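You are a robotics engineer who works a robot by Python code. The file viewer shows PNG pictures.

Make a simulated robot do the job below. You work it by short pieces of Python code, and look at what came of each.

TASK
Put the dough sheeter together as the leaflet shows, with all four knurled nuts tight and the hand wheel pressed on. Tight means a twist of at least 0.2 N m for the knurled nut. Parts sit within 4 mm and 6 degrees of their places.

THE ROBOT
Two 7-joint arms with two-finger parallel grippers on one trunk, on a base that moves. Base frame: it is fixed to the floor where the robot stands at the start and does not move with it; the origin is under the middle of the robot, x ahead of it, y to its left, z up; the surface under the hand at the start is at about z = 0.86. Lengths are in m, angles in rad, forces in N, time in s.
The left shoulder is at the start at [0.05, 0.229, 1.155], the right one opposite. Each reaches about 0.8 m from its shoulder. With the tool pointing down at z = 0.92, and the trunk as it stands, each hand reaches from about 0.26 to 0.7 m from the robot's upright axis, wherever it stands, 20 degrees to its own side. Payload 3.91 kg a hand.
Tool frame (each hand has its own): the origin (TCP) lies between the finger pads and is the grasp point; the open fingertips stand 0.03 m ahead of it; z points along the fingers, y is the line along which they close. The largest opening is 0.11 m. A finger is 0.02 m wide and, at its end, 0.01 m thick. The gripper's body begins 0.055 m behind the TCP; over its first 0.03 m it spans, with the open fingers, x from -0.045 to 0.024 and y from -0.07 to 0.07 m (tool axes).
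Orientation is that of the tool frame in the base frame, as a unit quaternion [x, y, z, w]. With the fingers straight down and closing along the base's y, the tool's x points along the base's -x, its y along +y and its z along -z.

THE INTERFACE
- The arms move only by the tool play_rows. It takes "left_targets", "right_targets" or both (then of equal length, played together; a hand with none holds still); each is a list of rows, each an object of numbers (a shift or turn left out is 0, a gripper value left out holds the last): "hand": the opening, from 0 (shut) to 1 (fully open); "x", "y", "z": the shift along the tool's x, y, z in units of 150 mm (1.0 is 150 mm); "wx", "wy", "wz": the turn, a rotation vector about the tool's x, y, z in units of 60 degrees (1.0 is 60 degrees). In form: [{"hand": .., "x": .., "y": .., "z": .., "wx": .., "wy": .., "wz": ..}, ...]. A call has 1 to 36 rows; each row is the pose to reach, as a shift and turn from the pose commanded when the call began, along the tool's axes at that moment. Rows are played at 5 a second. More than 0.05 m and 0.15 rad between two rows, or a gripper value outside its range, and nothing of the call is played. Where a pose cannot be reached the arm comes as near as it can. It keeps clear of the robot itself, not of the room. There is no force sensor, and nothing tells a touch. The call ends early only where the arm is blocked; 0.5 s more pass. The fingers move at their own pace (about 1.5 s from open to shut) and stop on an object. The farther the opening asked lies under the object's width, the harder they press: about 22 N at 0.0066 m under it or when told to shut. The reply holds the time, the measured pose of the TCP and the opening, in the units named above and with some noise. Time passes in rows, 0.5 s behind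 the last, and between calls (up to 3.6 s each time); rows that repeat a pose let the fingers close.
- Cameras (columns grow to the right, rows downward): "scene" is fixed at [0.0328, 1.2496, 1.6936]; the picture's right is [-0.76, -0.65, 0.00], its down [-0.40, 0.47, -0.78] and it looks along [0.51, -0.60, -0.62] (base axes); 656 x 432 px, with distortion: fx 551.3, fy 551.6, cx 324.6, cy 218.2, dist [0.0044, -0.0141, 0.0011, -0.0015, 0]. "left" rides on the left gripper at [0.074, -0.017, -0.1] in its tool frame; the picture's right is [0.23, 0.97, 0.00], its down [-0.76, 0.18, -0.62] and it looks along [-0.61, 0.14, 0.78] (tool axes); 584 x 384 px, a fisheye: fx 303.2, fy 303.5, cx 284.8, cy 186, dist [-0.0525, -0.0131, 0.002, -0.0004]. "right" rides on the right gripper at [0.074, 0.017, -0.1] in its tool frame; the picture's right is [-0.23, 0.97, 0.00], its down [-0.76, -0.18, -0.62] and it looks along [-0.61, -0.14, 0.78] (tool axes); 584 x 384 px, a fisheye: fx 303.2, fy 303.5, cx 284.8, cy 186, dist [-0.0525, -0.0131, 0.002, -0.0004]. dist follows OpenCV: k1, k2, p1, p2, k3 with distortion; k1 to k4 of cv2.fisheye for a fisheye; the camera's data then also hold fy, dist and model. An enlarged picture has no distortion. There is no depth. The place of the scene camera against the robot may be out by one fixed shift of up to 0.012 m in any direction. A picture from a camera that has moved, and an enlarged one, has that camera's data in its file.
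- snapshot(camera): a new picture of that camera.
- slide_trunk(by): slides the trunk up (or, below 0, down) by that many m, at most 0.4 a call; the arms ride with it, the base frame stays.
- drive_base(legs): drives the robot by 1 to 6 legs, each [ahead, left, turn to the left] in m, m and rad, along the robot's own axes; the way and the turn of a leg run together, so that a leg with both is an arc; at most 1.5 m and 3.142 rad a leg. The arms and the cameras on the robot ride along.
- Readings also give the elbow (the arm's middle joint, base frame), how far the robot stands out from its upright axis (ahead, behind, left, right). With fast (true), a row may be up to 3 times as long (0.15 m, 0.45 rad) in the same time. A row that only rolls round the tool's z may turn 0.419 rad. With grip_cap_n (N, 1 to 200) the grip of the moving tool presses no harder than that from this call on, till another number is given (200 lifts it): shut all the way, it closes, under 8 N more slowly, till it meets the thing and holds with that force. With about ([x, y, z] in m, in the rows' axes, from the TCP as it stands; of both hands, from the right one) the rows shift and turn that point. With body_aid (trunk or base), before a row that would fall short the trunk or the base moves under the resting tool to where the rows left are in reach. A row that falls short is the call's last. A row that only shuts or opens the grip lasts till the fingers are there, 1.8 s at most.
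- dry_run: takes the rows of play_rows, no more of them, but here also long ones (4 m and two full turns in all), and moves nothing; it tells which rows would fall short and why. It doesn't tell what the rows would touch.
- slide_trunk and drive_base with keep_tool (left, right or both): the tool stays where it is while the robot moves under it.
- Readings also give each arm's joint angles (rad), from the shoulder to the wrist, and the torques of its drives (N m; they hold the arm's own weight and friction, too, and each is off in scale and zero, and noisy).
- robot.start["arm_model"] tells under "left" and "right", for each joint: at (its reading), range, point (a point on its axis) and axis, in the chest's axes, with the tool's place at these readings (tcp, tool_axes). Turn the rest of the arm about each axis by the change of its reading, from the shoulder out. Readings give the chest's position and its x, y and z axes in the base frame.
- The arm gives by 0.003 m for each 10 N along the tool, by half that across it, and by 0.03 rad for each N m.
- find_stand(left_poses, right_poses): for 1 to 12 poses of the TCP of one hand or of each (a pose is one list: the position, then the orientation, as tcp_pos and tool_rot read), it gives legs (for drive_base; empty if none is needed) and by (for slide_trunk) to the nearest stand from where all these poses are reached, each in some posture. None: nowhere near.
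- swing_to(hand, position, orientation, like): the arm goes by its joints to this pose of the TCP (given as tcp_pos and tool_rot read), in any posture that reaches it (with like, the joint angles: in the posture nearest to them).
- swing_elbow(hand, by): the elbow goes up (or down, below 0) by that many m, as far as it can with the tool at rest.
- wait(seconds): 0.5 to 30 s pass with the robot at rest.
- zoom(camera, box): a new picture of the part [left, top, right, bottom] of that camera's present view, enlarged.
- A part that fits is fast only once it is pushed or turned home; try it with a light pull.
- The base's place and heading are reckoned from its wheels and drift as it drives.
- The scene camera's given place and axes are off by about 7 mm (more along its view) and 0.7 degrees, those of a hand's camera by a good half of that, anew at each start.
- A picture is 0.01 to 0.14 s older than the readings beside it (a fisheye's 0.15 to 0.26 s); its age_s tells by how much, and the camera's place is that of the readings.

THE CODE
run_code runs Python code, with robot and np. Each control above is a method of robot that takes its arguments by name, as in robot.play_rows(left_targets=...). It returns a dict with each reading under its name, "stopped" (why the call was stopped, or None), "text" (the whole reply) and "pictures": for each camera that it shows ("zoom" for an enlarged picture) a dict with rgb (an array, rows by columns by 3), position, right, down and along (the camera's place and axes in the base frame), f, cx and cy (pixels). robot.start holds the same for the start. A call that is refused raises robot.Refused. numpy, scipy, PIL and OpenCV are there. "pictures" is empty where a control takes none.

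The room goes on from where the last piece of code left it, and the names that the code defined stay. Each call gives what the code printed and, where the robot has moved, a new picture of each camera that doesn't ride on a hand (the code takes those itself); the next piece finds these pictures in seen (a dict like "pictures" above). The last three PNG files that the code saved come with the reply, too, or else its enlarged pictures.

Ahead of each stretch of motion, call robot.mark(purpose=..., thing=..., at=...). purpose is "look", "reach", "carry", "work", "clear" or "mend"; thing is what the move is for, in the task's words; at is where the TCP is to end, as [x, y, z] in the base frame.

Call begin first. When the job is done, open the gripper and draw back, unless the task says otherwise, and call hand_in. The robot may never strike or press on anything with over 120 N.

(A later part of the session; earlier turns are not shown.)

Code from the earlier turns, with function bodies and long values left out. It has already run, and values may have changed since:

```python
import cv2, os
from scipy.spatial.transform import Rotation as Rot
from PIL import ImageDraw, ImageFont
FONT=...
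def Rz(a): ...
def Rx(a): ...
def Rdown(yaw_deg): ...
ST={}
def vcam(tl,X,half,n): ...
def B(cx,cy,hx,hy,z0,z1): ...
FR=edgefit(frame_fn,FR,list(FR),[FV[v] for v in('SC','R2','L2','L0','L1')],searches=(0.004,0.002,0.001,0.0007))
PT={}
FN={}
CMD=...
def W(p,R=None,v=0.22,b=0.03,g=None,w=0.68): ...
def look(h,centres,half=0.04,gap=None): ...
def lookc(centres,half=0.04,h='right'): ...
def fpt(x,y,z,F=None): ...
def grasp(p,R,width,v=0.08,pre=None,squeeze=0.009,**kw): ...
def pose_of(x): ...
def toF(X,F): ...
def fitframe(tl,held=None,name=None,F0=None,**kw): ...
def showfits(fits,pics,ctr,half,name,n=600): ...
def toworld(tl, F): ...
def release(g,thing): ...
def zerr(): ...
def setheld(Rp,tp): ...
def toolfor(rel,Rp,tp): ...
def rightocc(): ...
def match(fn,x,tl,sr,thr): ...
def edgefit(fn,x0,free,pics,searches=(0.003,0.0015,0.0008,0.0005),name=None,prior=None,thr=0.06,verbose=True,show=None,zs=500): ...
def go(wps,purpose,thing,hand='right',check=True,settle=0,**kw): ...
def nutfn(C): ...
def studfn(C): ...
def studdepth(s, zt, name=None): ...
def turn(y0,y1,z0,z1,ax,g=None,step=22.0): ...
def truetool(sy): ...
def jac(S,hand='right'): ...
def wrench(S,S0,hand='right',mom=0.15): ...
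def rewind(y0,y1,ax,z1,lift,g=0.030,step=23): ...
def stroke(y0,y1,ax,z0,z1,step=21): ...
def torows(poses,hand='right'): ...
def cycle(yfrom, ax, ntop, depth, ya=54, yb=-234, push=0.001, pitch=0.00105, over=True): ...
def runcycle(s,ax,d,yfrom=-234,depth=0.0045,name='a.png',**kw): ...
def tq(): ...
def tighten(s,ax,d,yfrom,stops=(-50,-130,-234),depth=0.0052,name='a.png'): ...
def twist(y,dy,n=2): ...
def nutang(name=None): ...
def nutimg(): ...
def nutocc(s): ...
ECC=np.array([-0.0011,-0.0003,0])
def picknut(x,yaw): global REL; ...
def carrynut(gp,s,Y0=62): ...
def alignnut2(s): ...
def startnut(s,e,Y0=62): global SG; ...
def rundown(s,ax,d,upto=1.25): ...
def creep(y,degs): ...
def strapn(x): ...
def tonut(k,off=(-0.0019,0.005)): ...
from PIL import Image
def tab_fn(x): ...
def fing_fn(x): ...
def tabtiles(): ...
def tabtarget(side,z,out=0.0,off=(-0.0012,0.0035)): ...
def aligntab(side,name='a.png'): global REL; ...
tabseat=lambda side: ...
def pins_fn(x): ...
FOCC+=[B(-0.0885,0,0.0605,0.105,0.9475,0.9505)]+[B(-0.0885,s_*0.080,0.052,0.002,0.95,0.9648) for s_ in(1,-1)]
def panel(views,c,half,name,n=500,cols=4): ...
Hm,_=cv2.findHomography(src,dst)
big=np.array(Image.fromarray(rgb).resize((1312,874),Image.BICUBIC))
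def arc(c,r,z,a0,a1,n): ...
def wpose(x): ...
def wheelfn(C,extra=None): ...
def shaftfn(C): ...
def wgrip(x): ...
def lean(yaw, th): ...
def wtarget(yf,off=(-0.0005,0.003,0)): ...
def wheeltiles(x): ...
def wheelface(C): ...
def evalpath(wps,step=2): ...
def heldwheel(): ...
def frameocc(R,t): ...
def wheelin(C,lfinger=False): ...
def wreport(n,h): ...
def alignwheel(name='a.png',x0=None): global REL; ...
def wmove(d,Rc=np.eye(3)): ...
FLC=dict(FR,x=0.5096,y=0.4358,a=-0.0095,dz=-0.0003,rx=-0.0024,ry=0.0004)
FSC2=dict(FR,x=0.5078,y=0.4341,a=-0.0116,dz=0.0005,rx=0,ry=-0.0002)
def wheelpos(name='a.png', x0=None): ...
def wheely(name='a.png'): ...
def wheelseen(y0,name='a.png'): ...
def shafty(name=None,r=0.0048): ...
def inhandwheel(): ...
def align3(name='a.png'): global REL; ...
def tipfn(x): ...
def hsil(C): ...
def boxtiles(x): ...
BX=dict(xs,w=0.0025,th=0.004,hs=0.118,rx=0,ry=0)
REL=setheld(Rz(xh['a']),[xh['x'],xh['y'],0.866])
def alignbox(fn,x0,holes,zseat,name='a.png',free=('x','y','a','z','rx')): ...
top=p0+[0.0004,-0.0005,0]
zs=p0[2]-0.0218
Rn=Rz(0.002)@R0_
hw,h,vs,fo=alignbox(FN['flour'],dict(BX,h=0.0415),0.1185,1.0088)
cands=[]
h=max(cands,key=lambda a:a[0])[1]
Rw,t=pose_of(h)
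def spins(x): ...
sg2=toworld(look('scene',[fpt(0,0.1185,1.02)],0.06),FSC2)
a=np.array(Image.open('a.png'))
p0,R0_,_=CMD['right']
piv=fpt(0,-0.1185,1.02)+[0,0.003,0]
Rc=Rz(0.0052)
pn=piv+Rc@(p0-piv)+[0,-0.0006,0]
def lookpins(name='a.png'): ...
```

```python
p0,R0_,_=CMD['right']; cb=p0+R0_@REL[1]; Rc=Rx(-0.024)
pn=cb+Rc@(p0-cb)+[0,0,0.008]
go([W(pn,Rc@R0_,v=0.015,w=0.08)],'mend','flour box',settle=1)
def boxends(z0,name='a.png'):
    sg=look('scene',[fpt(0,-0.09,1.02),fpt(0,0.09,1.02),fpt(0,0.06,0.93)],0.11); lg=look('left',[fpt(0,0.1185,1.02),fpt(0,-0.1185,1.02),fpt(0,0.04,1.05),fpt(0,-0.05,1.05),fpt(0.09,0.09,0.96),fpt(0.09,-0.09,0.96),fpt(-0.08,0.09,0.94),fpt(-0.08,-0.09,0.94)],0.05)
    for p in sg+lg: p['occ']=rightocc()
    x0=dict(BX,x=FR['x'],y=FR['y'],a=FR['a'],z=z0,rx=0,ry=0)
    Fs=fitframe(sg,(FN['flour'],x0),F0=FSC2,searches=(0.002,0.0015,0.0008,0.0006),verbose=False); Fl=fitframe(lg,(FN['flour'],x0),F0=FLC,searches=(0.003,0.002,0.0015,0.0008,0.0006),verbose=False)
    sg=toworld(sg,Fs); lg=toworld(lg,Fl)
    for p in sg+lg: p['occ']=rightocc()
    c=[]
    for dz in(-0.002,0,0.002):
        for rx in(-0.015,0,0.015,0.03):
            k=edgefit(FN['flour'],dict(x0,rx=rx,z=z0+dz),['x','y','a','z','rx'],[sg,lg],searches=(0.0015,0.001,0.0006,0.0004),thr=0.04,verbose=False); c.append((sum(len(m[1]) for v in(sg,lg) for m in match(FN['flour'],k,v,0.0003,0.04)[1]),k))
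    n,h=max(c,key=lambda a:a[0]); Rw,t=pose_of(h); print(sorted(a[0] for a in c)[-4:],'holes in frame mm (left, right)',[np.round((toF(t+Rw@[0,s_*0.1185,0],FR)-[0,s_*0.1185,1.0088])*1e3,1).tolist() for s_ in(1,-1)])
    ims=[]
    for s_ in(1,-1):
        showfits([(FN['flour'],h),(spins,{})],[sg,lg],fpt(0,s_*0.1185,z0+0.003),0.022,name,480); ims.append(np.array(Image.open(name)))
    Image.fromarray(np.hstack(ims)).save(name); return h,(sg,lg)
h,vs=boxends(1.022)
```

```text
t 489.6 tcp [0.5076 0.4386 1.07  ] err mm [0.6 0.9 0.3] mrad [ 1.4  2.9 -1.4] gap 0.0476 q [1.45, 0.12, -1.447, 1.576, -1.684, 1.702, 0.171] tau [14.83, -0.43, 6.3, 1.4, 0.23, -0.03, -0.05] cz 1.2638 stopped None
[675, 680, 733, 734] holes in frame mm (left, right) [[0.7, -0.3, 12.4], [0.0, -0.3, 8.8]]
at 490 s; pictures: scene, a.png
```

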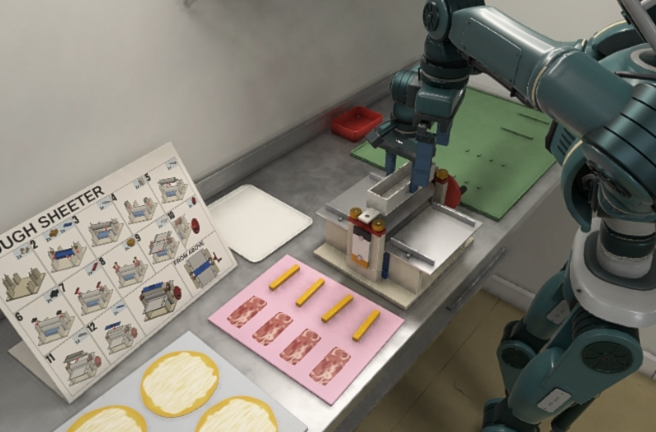

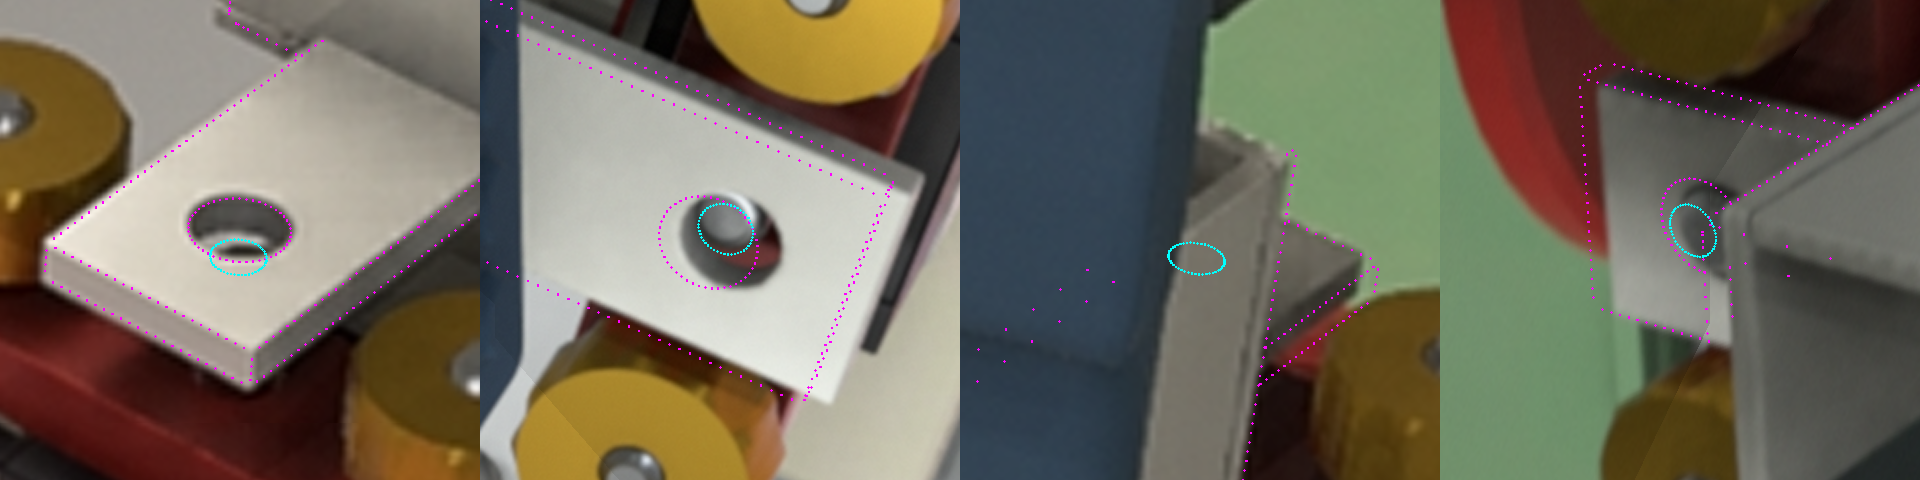

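```python
def bestfit(fn,x0,free,vs,starts,searches=(0.0012,0.0008,0.0005,0.0004)):
    c=[]
    for d in starts:
        k=edgefit(fn,{**x0,**{a:x0[a]+b for a,b in d.items()}},free,list(vs),searches=searches,thr=0.04,verbose=False); c.append((sum(len(m[1]) for v in vs for m in match(fn,k,v,0.0003,0.04)[1]),k))
    print(sorted(a[0] for a in c)[-5:]); return max(c,key=lambda a:a[0])[1]
h=bestfit(FN['flour'],h,['x','y','a','z','rx'],vs,[dict(x=dx,y=0.002,z=dz,rx=rx) for dx in(-0.0012,-0.0004) for dz in(0.001,0.002) for rx in(-0.008,0,0.008)])
def showbox(h,vs,name='a.png',z0=1.025):
    Rw,t=pose_of(h); print('holes in frame mm (left, right)',[np.round((toF(t+Rw@[0,s_*0.1185,0],FR)-[0,s_*0.1185,1.0088])*1e3,1).tolist() for s_ in(1,-1)]); ims=[]
    for s_ in(1,-1):
        showfits([(FN['flour'],h),(spins,{})],list(vs),fpt(0,s_*0.1185,z0),0.02,name,480); ims.append(np.array(Image.open(name)))
    Image.fromarray(np.hstack(ims)).save(name)
showbox(h,vs)
def holefn(x): return dict(boxes=[],circles=[((0,0,0),x['r'],2)]),np.eye(3),np.array([x['x'],x['y'],x['z']])
Rw,t=pose_of(h); c=t+Rw@[0,BX['hs'],BX['th']]
k=edgefit(holefn,dict(x=c[0],y=c[1],z=c[2],r=0.0047),['x','y','z','r'],list(vs),searches=(0.001,0.0006,0.0004),thr=0.04); print('left hole top',np.round((toF([k['x'],k['y'],k['z']],FR)-[0,0.1185,1.0088])*1e3,1))
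```

```text
[709, 716, 724, 725, 738]
holes in frame mm (left, right) [[-0.6, 2.1, 14.4], [0.1, 2.2, 8.9]]
{'x': 0.5087, 'y': 0.5539, 'z': 1.0279, 'r': 0.0048} n 62 med mm 0.05
left hole top [-1.   1.6 19.1]
at 490 s; pictures: a.png
```

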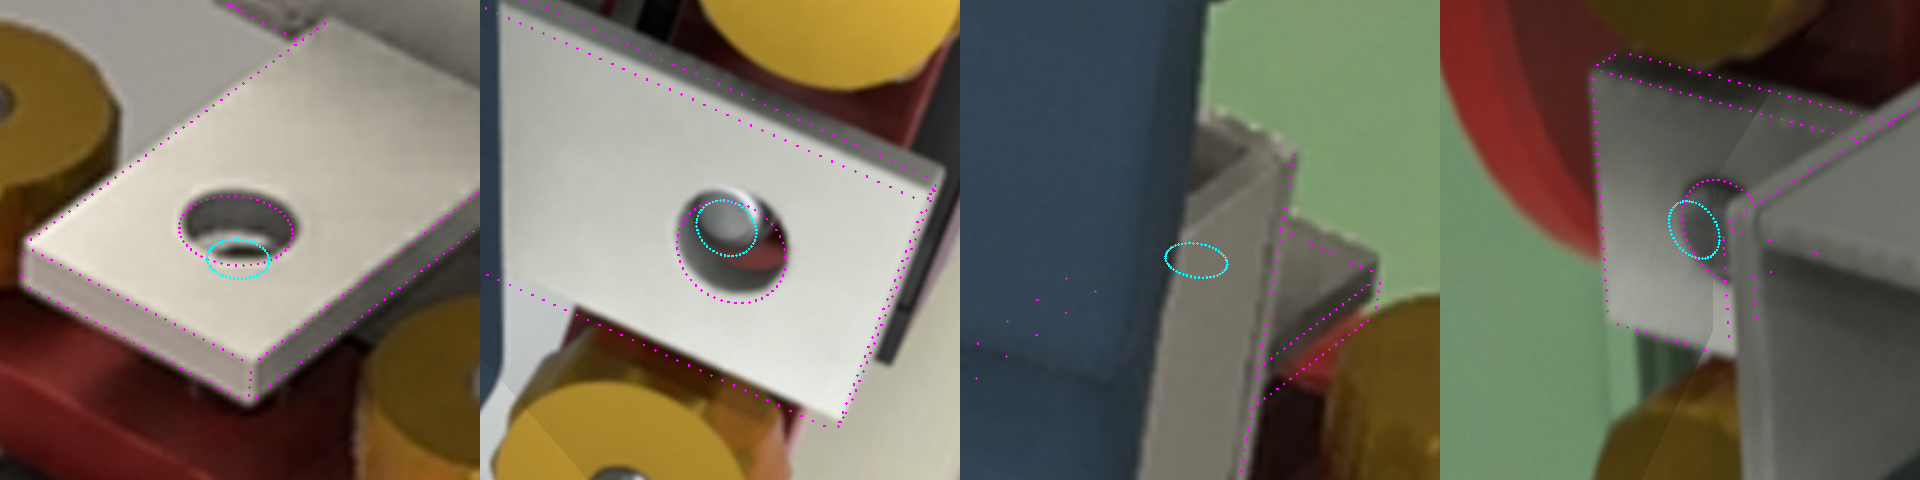

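```python
p0,R0_,_=CMD['right']; cb=np.array([p0[0],p0[1],1.024]); Rc=Rx(-0.015)
pn=cb+Rc@(p0-cb)+[0.0002,-0.0014,0.0003]
go([W(pn,Rc@R0_,v=0.008,w=0.06,b=0.0002),W(pn+[0,0,-0.006],v=0.012)],'carry','flour box')
_,vs=boxends(1.016)
h=bestfit(FN['flour'],dict(BX,x=FR['x'],y=FR['y'],a=FR['a']+0.005,z=1.0165,rx=0,ry=0),['x','y','a','z','rx'],vs,[dict(y=dy,z=dz,rx=rx) for dy in(0,0.001) for dz in(-0.001,0.0005,0.002) for rx in(0,0.015,0.03)])
showbox(h,vs,z0=1.02)
```

```text
t 490.8 tcp [0.5076 0.4398 1.0637] err mm [ 0.4  2.8 -0.3] mrad [3.7 4.3 1.4] gap 0.0476 q [1.445, 0.115, -1.457, 1.567, -1.689, 1.702, 0.168] tau [14.02, 0.26, 5.9, 1.01, 0.16, -0.12, -0.1] cz 1.2638 stopped None
[665, 666, 703, 712] holes in frame mm (left, right) [[0.8, 0.1, 5.8], [-0.9, 0.2, 5.2]]
[635, 655, 673, 685, 743]
holes in frame mm (left, right) [[-0.2, 1.1, 7.5], [-0.4, 1.1, 9.4]]
at 491 s; pictures: scene, a.png
```

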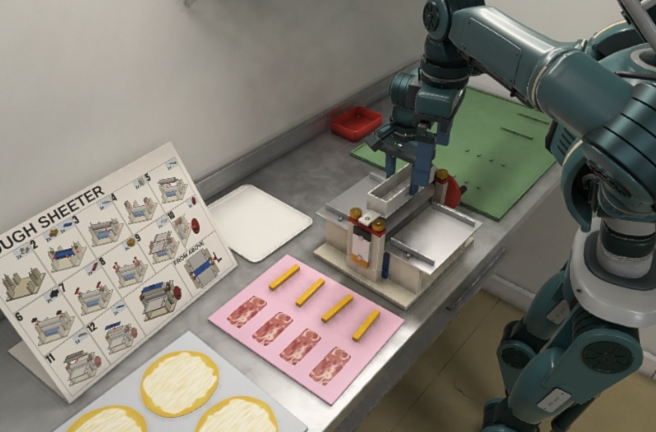

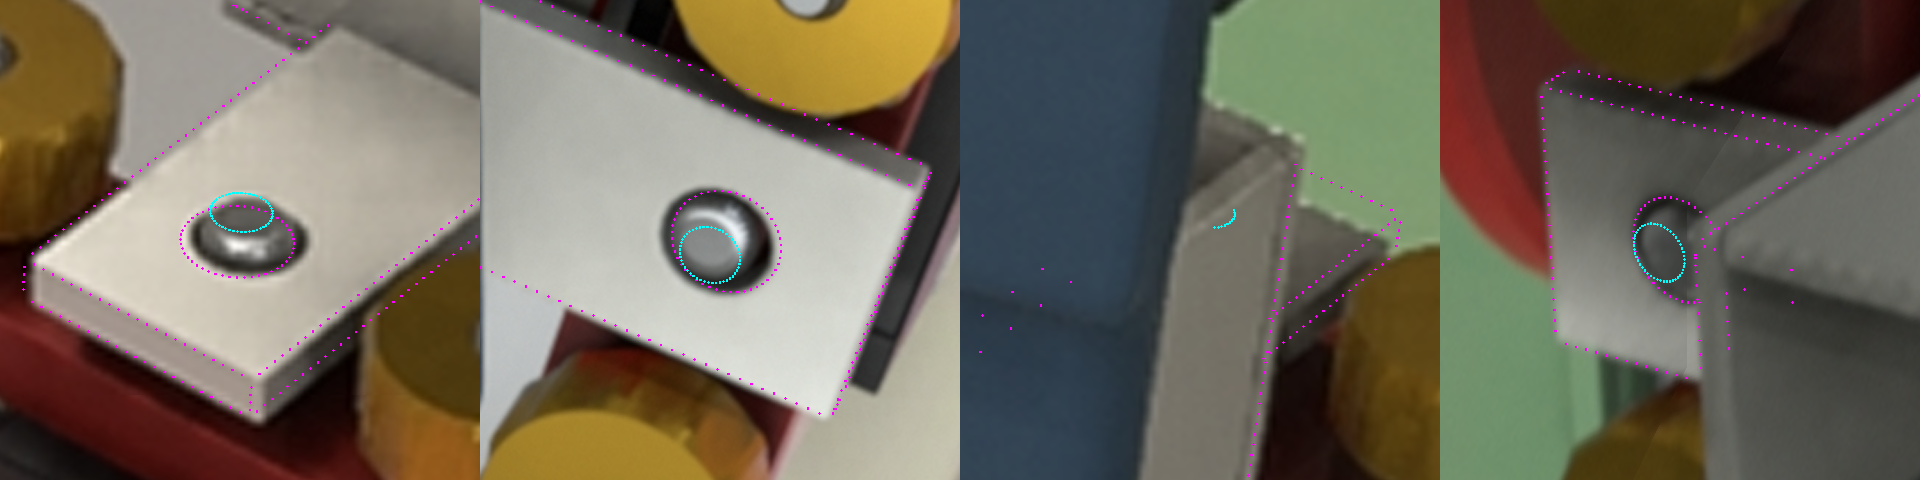

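```python
p0,R0_,_=CMD['right']
go([W(p0+[0,0.0006,-0.0072],v=0.018)],'carry','flour box')
if zerr()<0.003: release(0.066,'flour box')
lookpins()
```

```text
t 491.7 tcp [0.5076 0.4389 1.0577] err mm [0.4 1.3 0.9] mrad [-0.6  0.1  1.5] gap 0.0476 q [1.436, 0.112, -1.468, 1.56, -1.696, 1.698, 0.164] tau [12.77, 0.4, 5.35, 1.31, 0.17, -0.32, -0.03] cz 1.2639 stopped None
t 492.5 tcp [0.5071 0.4384 1.0576] err mm [-0.1  0.8  0.8] mrad [-0.6  0.1  1.5] gap 0.0666 q [1.436, 0.112, -1.47, 1.56, -1.698, 1.696, 0.164] tau [13.78, 0.43, 5.74, 1.36, 0.19, -0.11, -0.08] cz 1.2638 stopped None
at 493 s; pictures: scene, a.png
```

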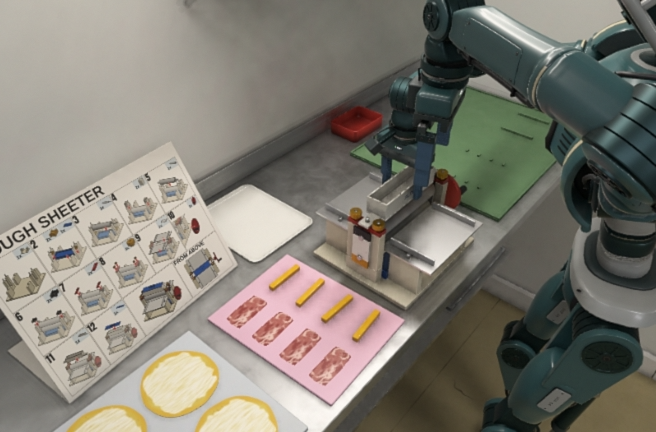

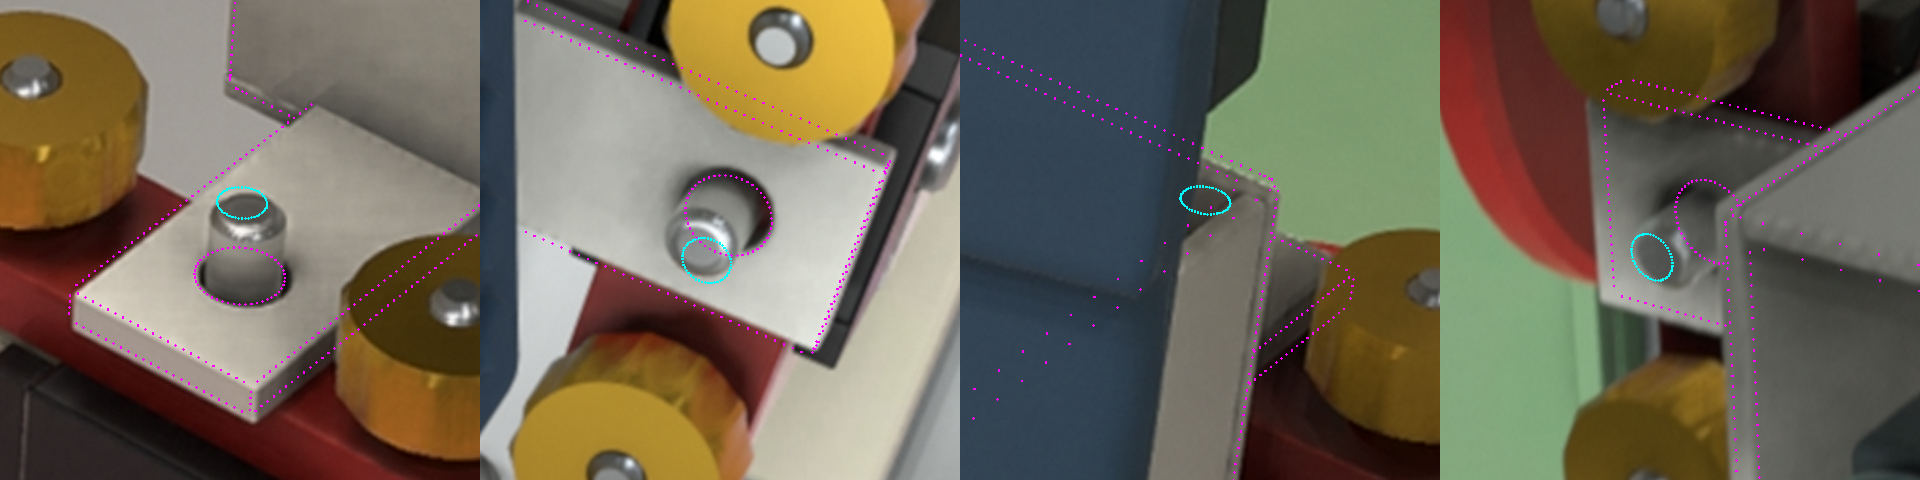

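```python
FOCC+=[B(0,0,0.024,0.0893,1.009,1.051),B(0,0,0.0125,0.132,1.009,1.013)]
p0=CMD['right'][0]; c=np.array([0.7873-0.002,-0.063+0.005,0.942]); Ra=Rdown(-89.55)
go([W([p0[0],p0[1],1.118],v=0.15,b=0.022),W([0.62,0.20,1.10],Ra,b=0.1,g=0.04),W(c+[-0.01,0.02,0.05],b=0.035,g=0.028),W(c,v=0.1)],'reach','lid',settle=2)
def lidtiles(x):
    R,t=pose_of(x); f=lambda a,b,c:t+R@[a,b,c]
    return lookc([f(0,0.055,0.002),f(0,0,0.01),f(0,-0.075,0.002)],0.045)
x0=dict(PT['lid'],x=c[0],y=c[1],rx=0,ry=0); tl=lidtiles(x0)
x=bestfit(FN['lid'],x0,['x','y','a','z'],[tl],[dict(z=dz,x=dx,y=dy) for dz in(0,-0.002,-0.004) for dx in(-0.001,0.001) for dy in(-0.001,0.001)],searches=(0.002,0.0012,0.0008,0.0005))
print({k:round(float(x[k]),4) for k in'xyza'})
showfits([(FN['lid'],x)],[tl],np.array([c[0],c[1]+0.01,0.875]),0.1,'a.png',1000)
```

```text
t 497.1 tcp [ 0.7853 -0.0571  0.9412] err mm [ 0.   0.9 -0.8] mrad [1.4 1.4 3.5] gap 0.0283 q [1.258, 0.899, -1.452, 0.787, -1.616, 1.346, -1.401] tau [13.45, 3.28, 3.64, 0.34, 0.18, -0.19, -0.12] cz 1.2617 stopped None
[136, 153, 154, 167, 167]
{'x': 0.7854, 'y': -0.0575, 'z': 0.8731, 'a': 0.006}
at 497 s; pictures: scene, a.png
```

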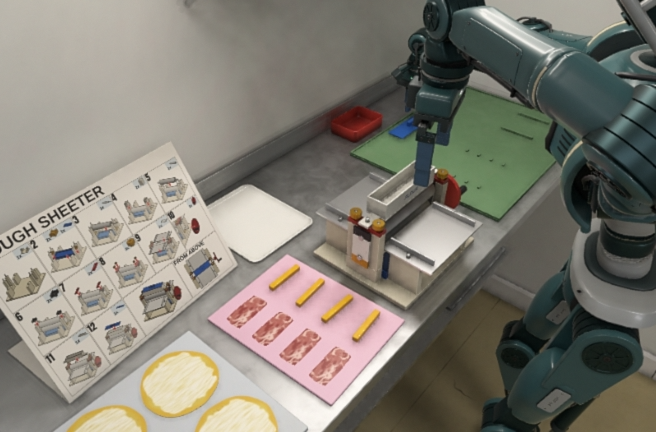

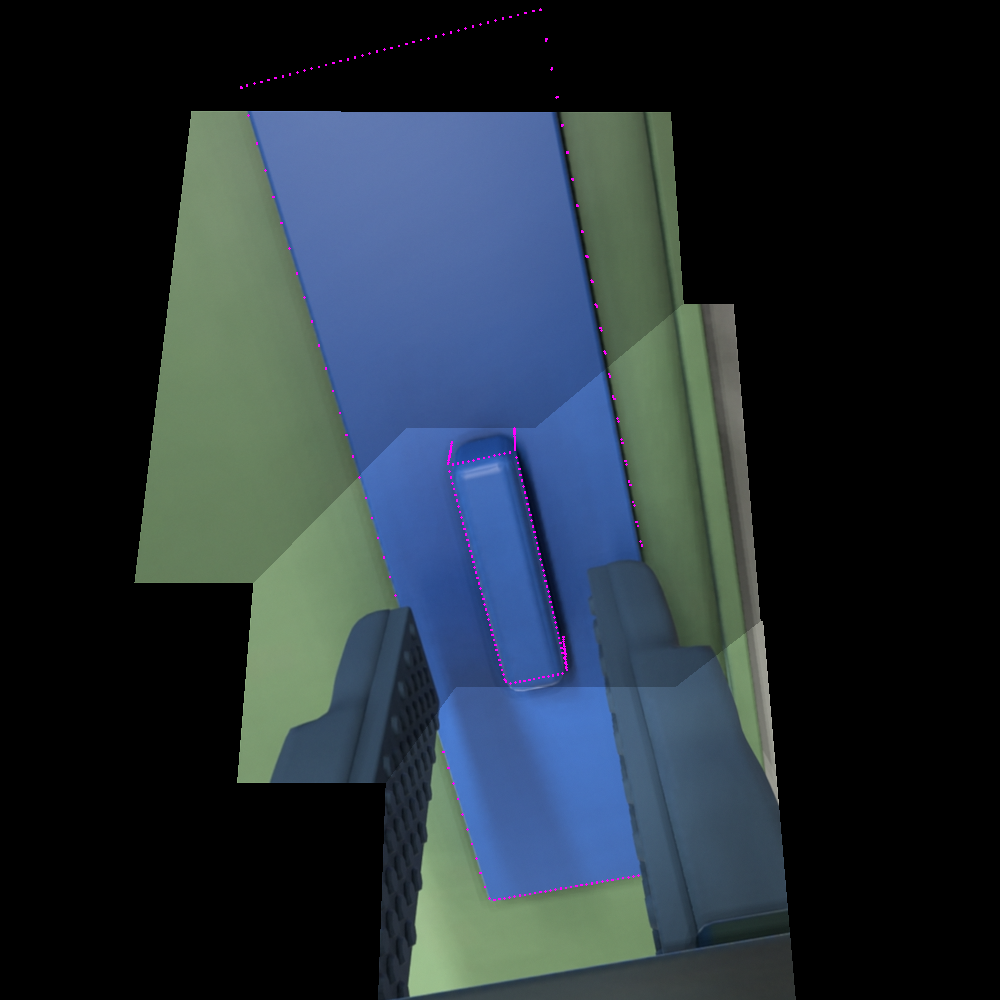

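```python
Ra=Rdown(-90+np.degrees(0.006)); gp=np.array([0.7852,-0.0578,0.9085])-Ra@ECC
robot.mark(purpose='reach',thing='lid',at=[float(k) for k in gp])
grasp(gp,Ra,0.012,pre=[W(gp+[0,0,0.016],Ra,v=0.07,b=0.008,g=0.024)],v=0.05)
x0=dict(x,z=0.872); tl=lidtiles(x0)
xh=bestfit(FN['lid'],x0,['x','y','a','z'],[tl],[dict(z=dz,x=dx) for dz in(0.001,0,-0.0015) for dx in(-0.0005,0.0005)])
print({k:round(float(xh[k]),4) for k in'xyza'},ST['right_finger_gap'])
showfits([(FN['lid'],xh)],[tl],np.array([c[0],c[1]+0.02,0.875]),0.09,'a.png',900)
```

```text
t 498.6 tcp [ 0.7856 -0.0543  0.9094] err mm [0.1 2.4 0.9] mrad [1.4 1.4 2.5] gap 0.0116 q [1.203, 0.846, -1.45, 0.702, -1.606, 1.285, -1.436] tau [13.75, 4.31, 3.34, 0.45, 0.22, -0.21, -0.11] cz 1.2617 stopped None
[104, 104, 116, 116, 116]
{'x': 0.7858, 'y': -0.0576, 'z': 0.8721, 'a': 0.0086} 0.0116
at 499 s; pictures: scene, a.png
```

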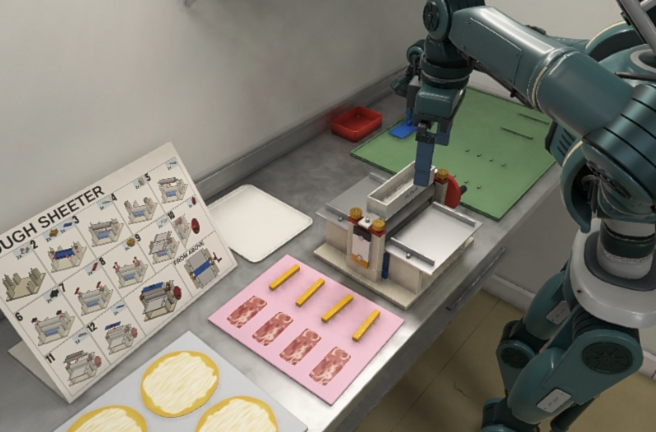

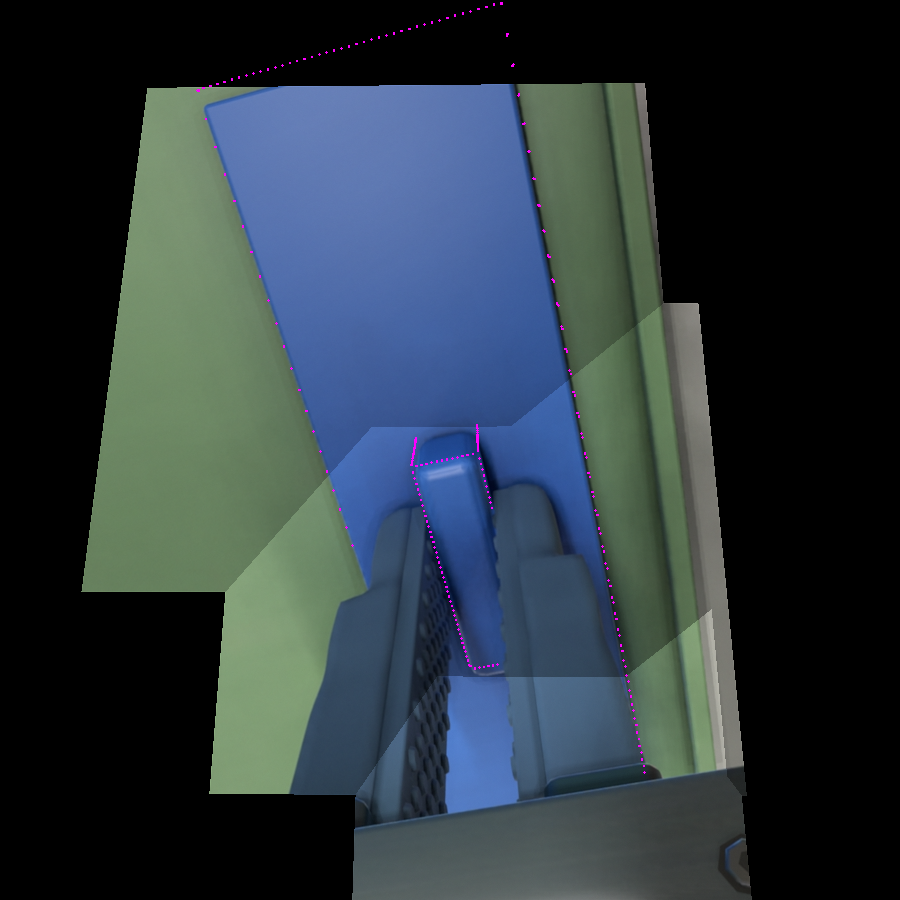

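```python
LD=dict(x,hx=0.0255,hy=0.0913,h=0.0025,rx=0,ry=0)
REL=setheld(Rz(0.008),[0.7855,-0.0593,0.8714])
pt,Rt=toolfor(REL,Rz(FR['a']),fpt(0,0,1.0503+0.011)+[-0.0008,0.0028,0]); print(pt)
p0=CMD['right'][0]
go([W(p0+[-0.004,0.004,0.065],v=0.12,b=0.035),W([0.62,0.22,1.125],Rt,b=0.1),W(pt+[0.002,-0.005,0.028],b=0.02),W(pt,v=0.06)],'carry','lid',settle=1)
FOCC_=FOCC[:]; 
def twoviews(held=None):
    sg=look('scene',[fpt(0,-0.07,1.04),fpt(0,0.08,1.04),fpt(0,0.06,0.93)],0.11); lg=look('left',[fpt(0,0.1,1.04),fpt(0,-0.1,1.04),fpt(0,0.03,1.05),fpt(0,-0.04,1.05),fpt(0.09,0.09,0.96),fpt(0.09,-0.09,0.96),fpt(-0.08,0.09,0.94),fpt(-0.08,-0.09,0.94)],0.05)
    for p in sg+lg: p['occ']=rightocc()
    Fs=fitframe(sg,held,F0=FSC2,searches=(0.002,0.0015,0.0008,0.0006)); Fl=fitframe(lg,held,F0=FLC,searches=(0.003,0.002,0.0015,0.0008,0.0006))
    sg=toworld(sg,Fs); lg=toworld(lg,Fl)
    for p in sg+lg: p['occ']=rightocc()
    return sg,lg
l0=dict(LD,x=FR['x'],y=FR['y'],z=1.0613,a=FR['a']); vs=twoviews((FN['lid'],l0))
b0=dict(BX,x=FR['x'],y=FR['y'],z=1.0088,a=FR['a'],rx=0,ry=0)
ims=[]
for s_ in(1,-1):
    showfits([(FN['lid'],l0),(FN['flour'],b0)],list(vs),fpt(0,s_*0.08,1.05),0.045,'a.png',500); ims.append(np.array(Image.open('a.png')))
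Image.fromarray(np.hstack(ims)).save('a.png')
```

```text
[0.5074 0.4392 1.0984]
t 503.0 tcp [0.5073 0.4402 1.0998] err mm [-0.1  1.   1.4] mrad [ 1.4 -4.3 -0.1] gap 0.0115 q [1.55, 0.129, -1.468, 1.583, -1.592, 1.67, 0.188] tau [13.64, 0.99, 5.64, 0.73, 0.09, -0.21, -0.11] cz 1.2641 stopped None
{'x': 0.5076, 'y': 0.4345, 'a': -0.0119, 'dz': 0.0007, 'rx': -0.0002, 'ry': -0.0003} n 658 med mm 0.14
{'x': 0.5095, 'y': 0.4351, 'a': -0.0104, 'dz': -0.0004, 'rx': -0.0025, 'ry': 0.0003} n 443 med mm 0.13
at 503 s; pictures: scene, a.png
```

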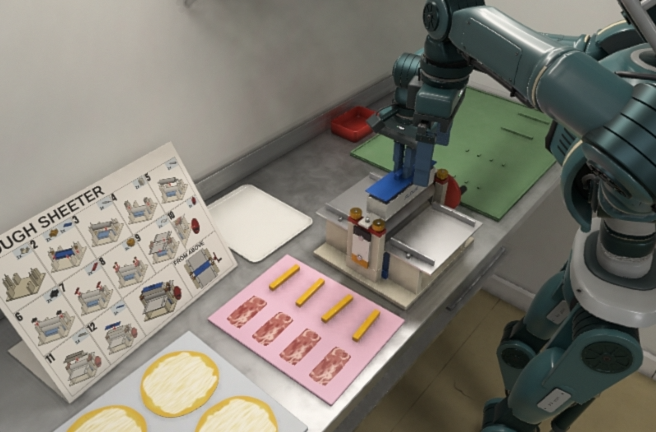

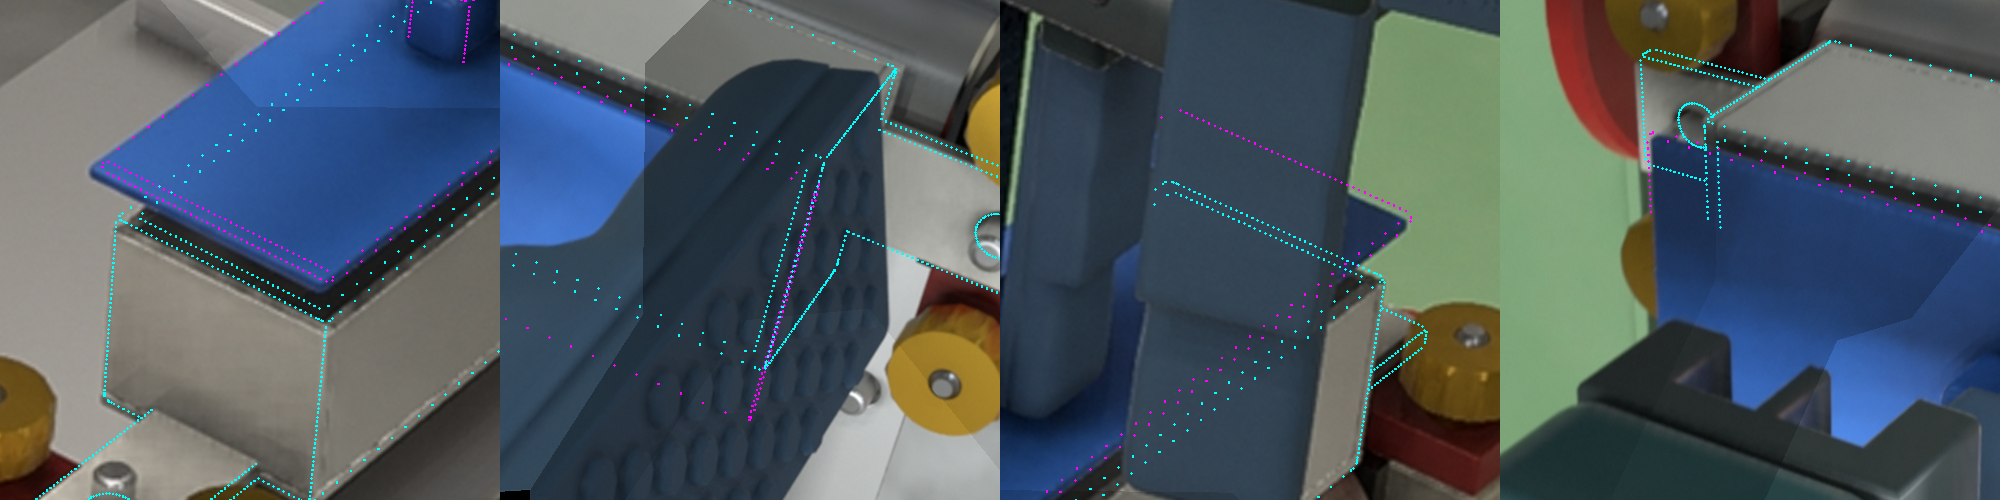

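```python
def leftocc(R,t):
    Rl=Rot.from_quat(ST['left_tool_rot']).as_matrix(); tl_=np.array(ST['left_tcp_pos']); A=Rl.T@R; b=Rl.T@(t-tl_); g=ST['left_finger_gap']
    bx=[((-0.027,-0.075,-0.2),(0.027,0.075,-0.052))]+[((-0.0135,min(s*(g/2-0.003),s*(g/2+0.017)),-0.06),(0.0135,max(s*(g/2-0.003),s*(g/2+0.017)),0.034)) for s in(1,-1)]
    return [(lo,hi,A.T,b) for lo,hi in bx]
def other(fn,x,R,t):
    m,R2,t2=fn(x); A=R2.T@R; b=R2.T@(t-t2); return [(bx[0],bx[1],A.T,b) for bx in m['boxes']]
def lido(x):
    m,R,t=FN['lid'](x); m['boxes']=m['boxes'][:1]; m['occ']=leftocc(R,t)+[B(0,0,0.007,0.025,0.003,0.02)]; return m,R,t
hl=bestfit(lido,dict(l0,y=l0['y']+0.0012,hy=0.092),['x','y','a','z','hy','hx'],vs,[dict(z=dz,y=dy) for dz in(-0.001,0,0.001) for dy in(-0.0007,0.0007)])
print('lid',np.round((toF([hl['x'],hl['y'],hl['z']],FR)-[0,0,1.05])*1e3,1),round(hl['a']-FR['a'],4),hl['hx'],hl['hy'])
def boxo(x):
    m,R,t=FN['flour'](x); m['occ']=leftocc(R,t)+other(FN['lid'],hl,R,t)+[B(s_*0.028,r_*0.1185,.0125,.0125,0,0.016) for s_ in(1,-1) for r_ in(1,-1)]; return m,R,t
hb=bestfit(boxo,b0,['x','y','a','z','h'],vs,[dict(z=dz,x=dx) for dz in(-0.0005,0.0005) for dx in(-0.0005,0.0005)])
print('box',np.round((toF([hb['x'],hb['y'],hb['z']],FR)-[0,0,1.0088])*1e3,1),round(hb['a']-FR['a'],4),hb['h'])
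ims=[]
for s_ in(1,-1):
    showfits([(lido,hl),(boxo,hb)],list(vs),fpt(0,s_*0.08,1.05),0.04,'a.png',500); ims.append(np.array(Image.open('a.png')))
Image.fromarray(np.hstack(ims)).save('a.png')
tl=lidtiles(dict(l0,y=l0['y']+0.003)); Image.fromarray(vcam(tl,fpt(0,0.02,1.055),0.08,800)['rgb']).save('b.png')
```

```text
[129, 130, 155, 155, 161]
lid [ 1.9 -1.   8.1] -0.0001 0.026693433476774914 0.09220846141883897
[468, 525, 529, 533]
box [-0.1  1.2 -0.1] 0.0015 0.04234753920706814
at 503 s; pictures: a.png, b.png
```

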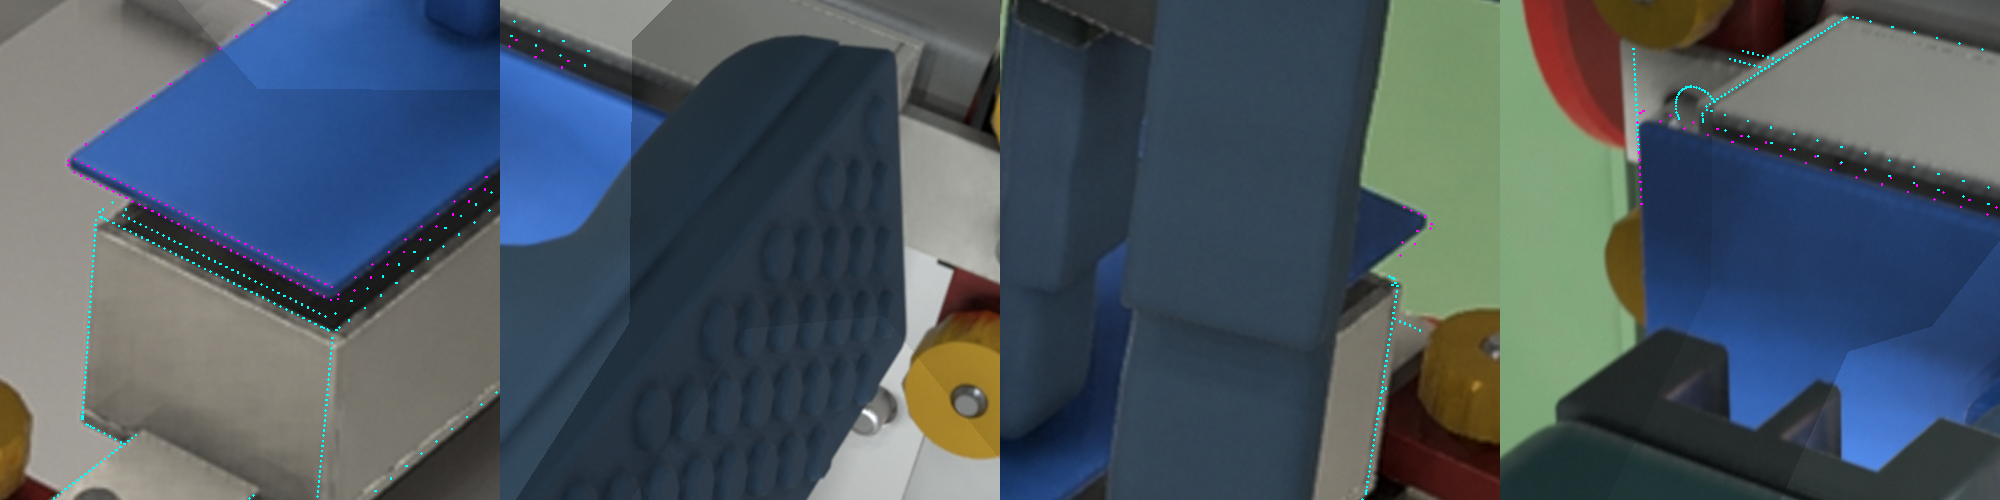

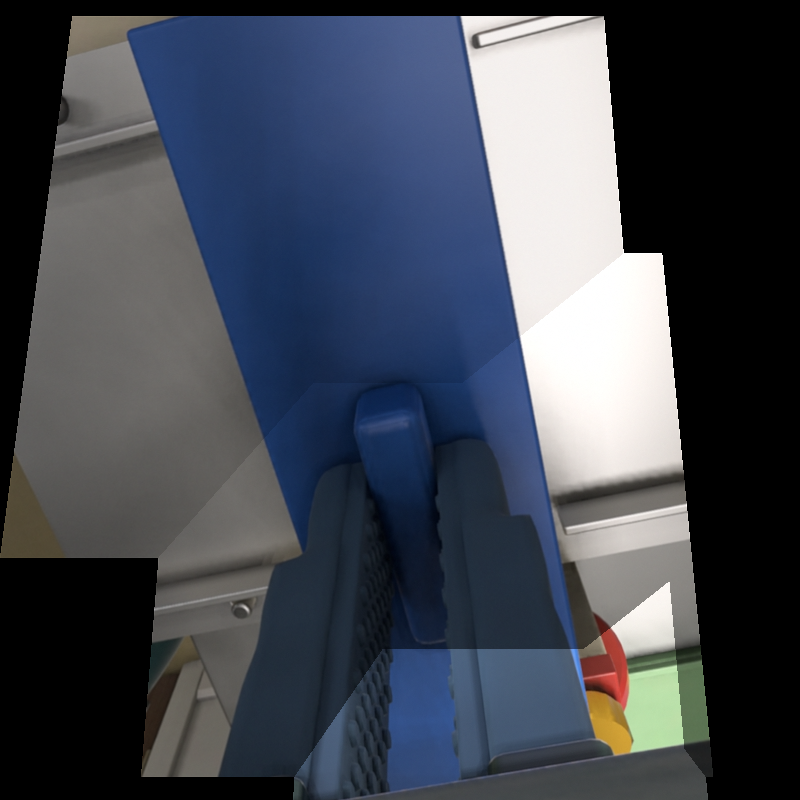

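```python
def blue(tiles):
    out=[]
    for p in tiles:
        a=p['rgb'].astype(float); b=np.clip((a[...,2]-0.5*(a[...,0]+a[...,1]))*3.2+60,60,250).astype(np.uint8)
        q={k:v for k,v in p.items() if k in('position','right','down','along','f','cx','cy','occ')}; q['rgb']=np.dstack([b,b,b]); out.append(q)
    return out
def lidsil(C):
    def f(x):
        R,t=pose_of(x); c=R.T@(C-t); hx,hy,h=x['hx'],x['hy'],x['h']; L=[]
        for s in(1,-1):
            z=0.0003 if s*c[0]>hx else h-0.0003; L.append(((s*hx,-hy+.003,z),(s*hx,hy-.003,z),60))
            z=0.0003 if s*c[1]>hy else h-0.0003; L.append(((-hx+.002,s*hy,z),(hx-.002,s*hy,z),40))
        return dict(boxes=[],circles=[((0,0,0.001),1e-4,2)],lines=L,occ=leftocc(R,t)+[B(0,0,0.007,0.025,0.003,0.02)]),R,t
    return f
tlb=blue(tl); fh=lidsil(tl[0]['position'])
hh=edgefit(fh,dict(l0,x=l0['x']-0.0008,y=l0['y']+0.0028),['x','y','a','hx'],[tlb],searches=(0.002,0.001,0.0005),thr=0.03); print('hand: cmd frame',hh['a']-FR['a'])
vb=[blue(v) for v in vs]; fs=[lidsil(v[0]['position']) for v in vs]
h1=edgefit(fs,dict(l0,y=l0['y']+0.0012,hy=0.092,hx=hh['hx']),['x','y','z','a','hy'],vb,searches=(0.002,0.0012,0.0008,0.0005),thr=0.03)
h2=edgefit(fs,dict(h1,x=FR['x']-0.0002),['y','z','a','hy','hx'],vb,searches=(0.002,0.0012,0.0008,0.0005),thr=0.03)
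for k in(h1,h2): print('lid',np.round((toF([k['x'],k['y'],k['z']],FR)-[0,0,1.05])*1e3,1),round(k['a']-FR['a'],4))
hb=bestfit(boxo,dict(b0,h=0.0412),['x','y','a'],vs,[dict(y=dy,x=dx) for dy in(0,0.001) for dx in(-0.0005,0.0005)])
print('box',np.round((toF([hb['x'],hb['y'],hb['z']],FR)-[0,0,1.0088])*1e3,1),round(hb['a']-FR['a'],4))
ims=[]
for s_ in(1,-1):
    showfits([[(f_,h1),(boxo,hb)] for f_ in fs],list(vs),fpt(0,s_*0.08,1.05),0.04,'a.png',500); ims.append(np.array(Image.open('a.png')))
Image.fromarray(np.hstack(ims)).save('a.png')
```

```text
{'x': 0.5074, 'y': 0.437, 'a': -0.013, 'hx': 0.0257} n 82 med mm 0.02
hand: cmd frame -0.0009566271432751589
{'x': 0.5074, 'y': 0.4378, 'z': 1.0633, 'a': -0.0135, 'hy': 0.0934} n 153 med mm 0.06
{'y': 0.437, 'z': 1.0625, 'a': -0.0093, 'hy': 0.0932, 'hx': 0.026} n 151 med mm 0.10
lid [-0.8  3.9 13.3] -0.0014
lid [-0.2  3.2 12.5] 0.0028
[513, 514, 519, 542]
box [-0.5 -0.3  0. ] 0.0016
at 503 s; pictures: a.png
```

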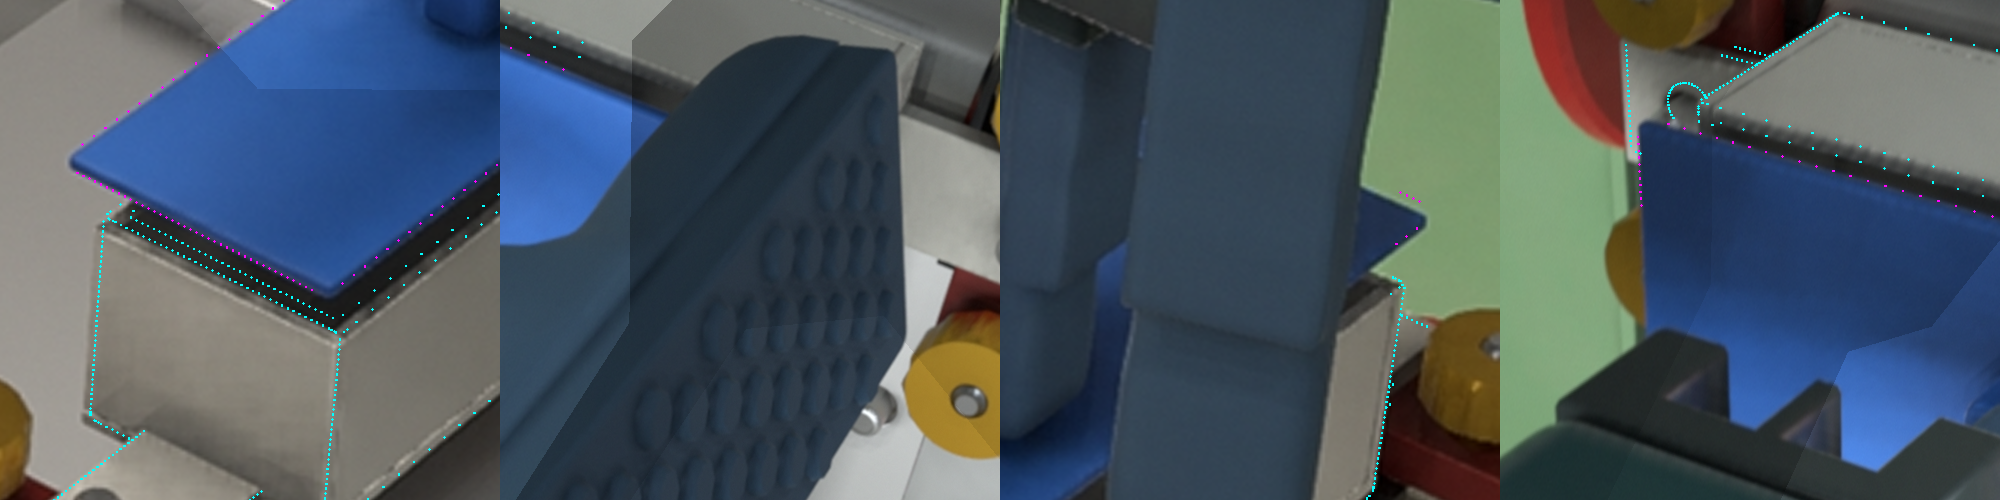

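```python
sc=5; A=np.array([[0,-sc,140*sc],[-sc,0,40*sc],[0,0,1.]]); out=cv2.warpPerspective(big,A@Hm,(280*sc,80*sc),flags=cv2.INTER_CUBIC)
im=Image.fromarray(out); d=ImageDraw.Draw(im,'RGBA')
for yy in(-100,-95,-90,-85,85,90,95,100): d.line([((140-yy)*sc,0),((140-yy)*sc,400)],fill=(0,255,255,110)); d.text(((140-yy)*sc+2,2),str(yy),fill=(255,0,255),font=FONT)
for xx_ in(-30,-25,25,30): d.line([(0,(40-xx_)*sc),(1400,(40-xx_)*sc)],fill=(0,255,255,110))
im.save('c.png')
tl2=lookc([fpt(-0.0885,-0.0924,0.96),fpt(0.0885,-0.0924,0.96),fpt(-0.0885,0.0924,0.96),fpt(0.0885,0.0924,0.96),fpt(0.028,-0.1185,1.02),fpt(-0.028,-0.1185,1.02)],0.035)
ims=[]
for P_ in [(-0.0885,-0.0924,0.9603),(-0.0885,0.0924,0.9603),(0.0885,-0.0924,0.9603),(0.0885,0.0924,0.9603)]:
    def pf(x): return dict(boxes=[],circles=[((0,0,0),0.0026,2)]),np.eye(3),np.array([x['x'],x['y'],x['z']])
    c_=fpt(*P_)+[-0.0008,0.0028,0]; tt=[{k:v for k,v in p.items() if k!='occ'} for p in tl2]
    showfits([(pf,dict(x=c_[0],y=c_[1],z=c_[2]))],[tt],c_,0.015,'a.png',400); ims.append(np.array(Image.open('a.png')))
Image.fromarray(np.hstack(ims)).save('a.png')
sgc=vs[0]; ims=[]
for c_ in [fpt(-0.024,0.09,1.056),fpt(0.024,0.09,1.056),fpt(-0.024,-0.09,1.056)]:
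    q=vcam(toworld(look('scene',[c_],0.05),FSC2),c_,0.015,600); ims.append(q)
Image.fromarray(np.hstack([q['rgb'] for q in ims])).save('b.png'); CQ=ims
```

```text
at 503 s; pictures: c.png, a.png, b.png
```

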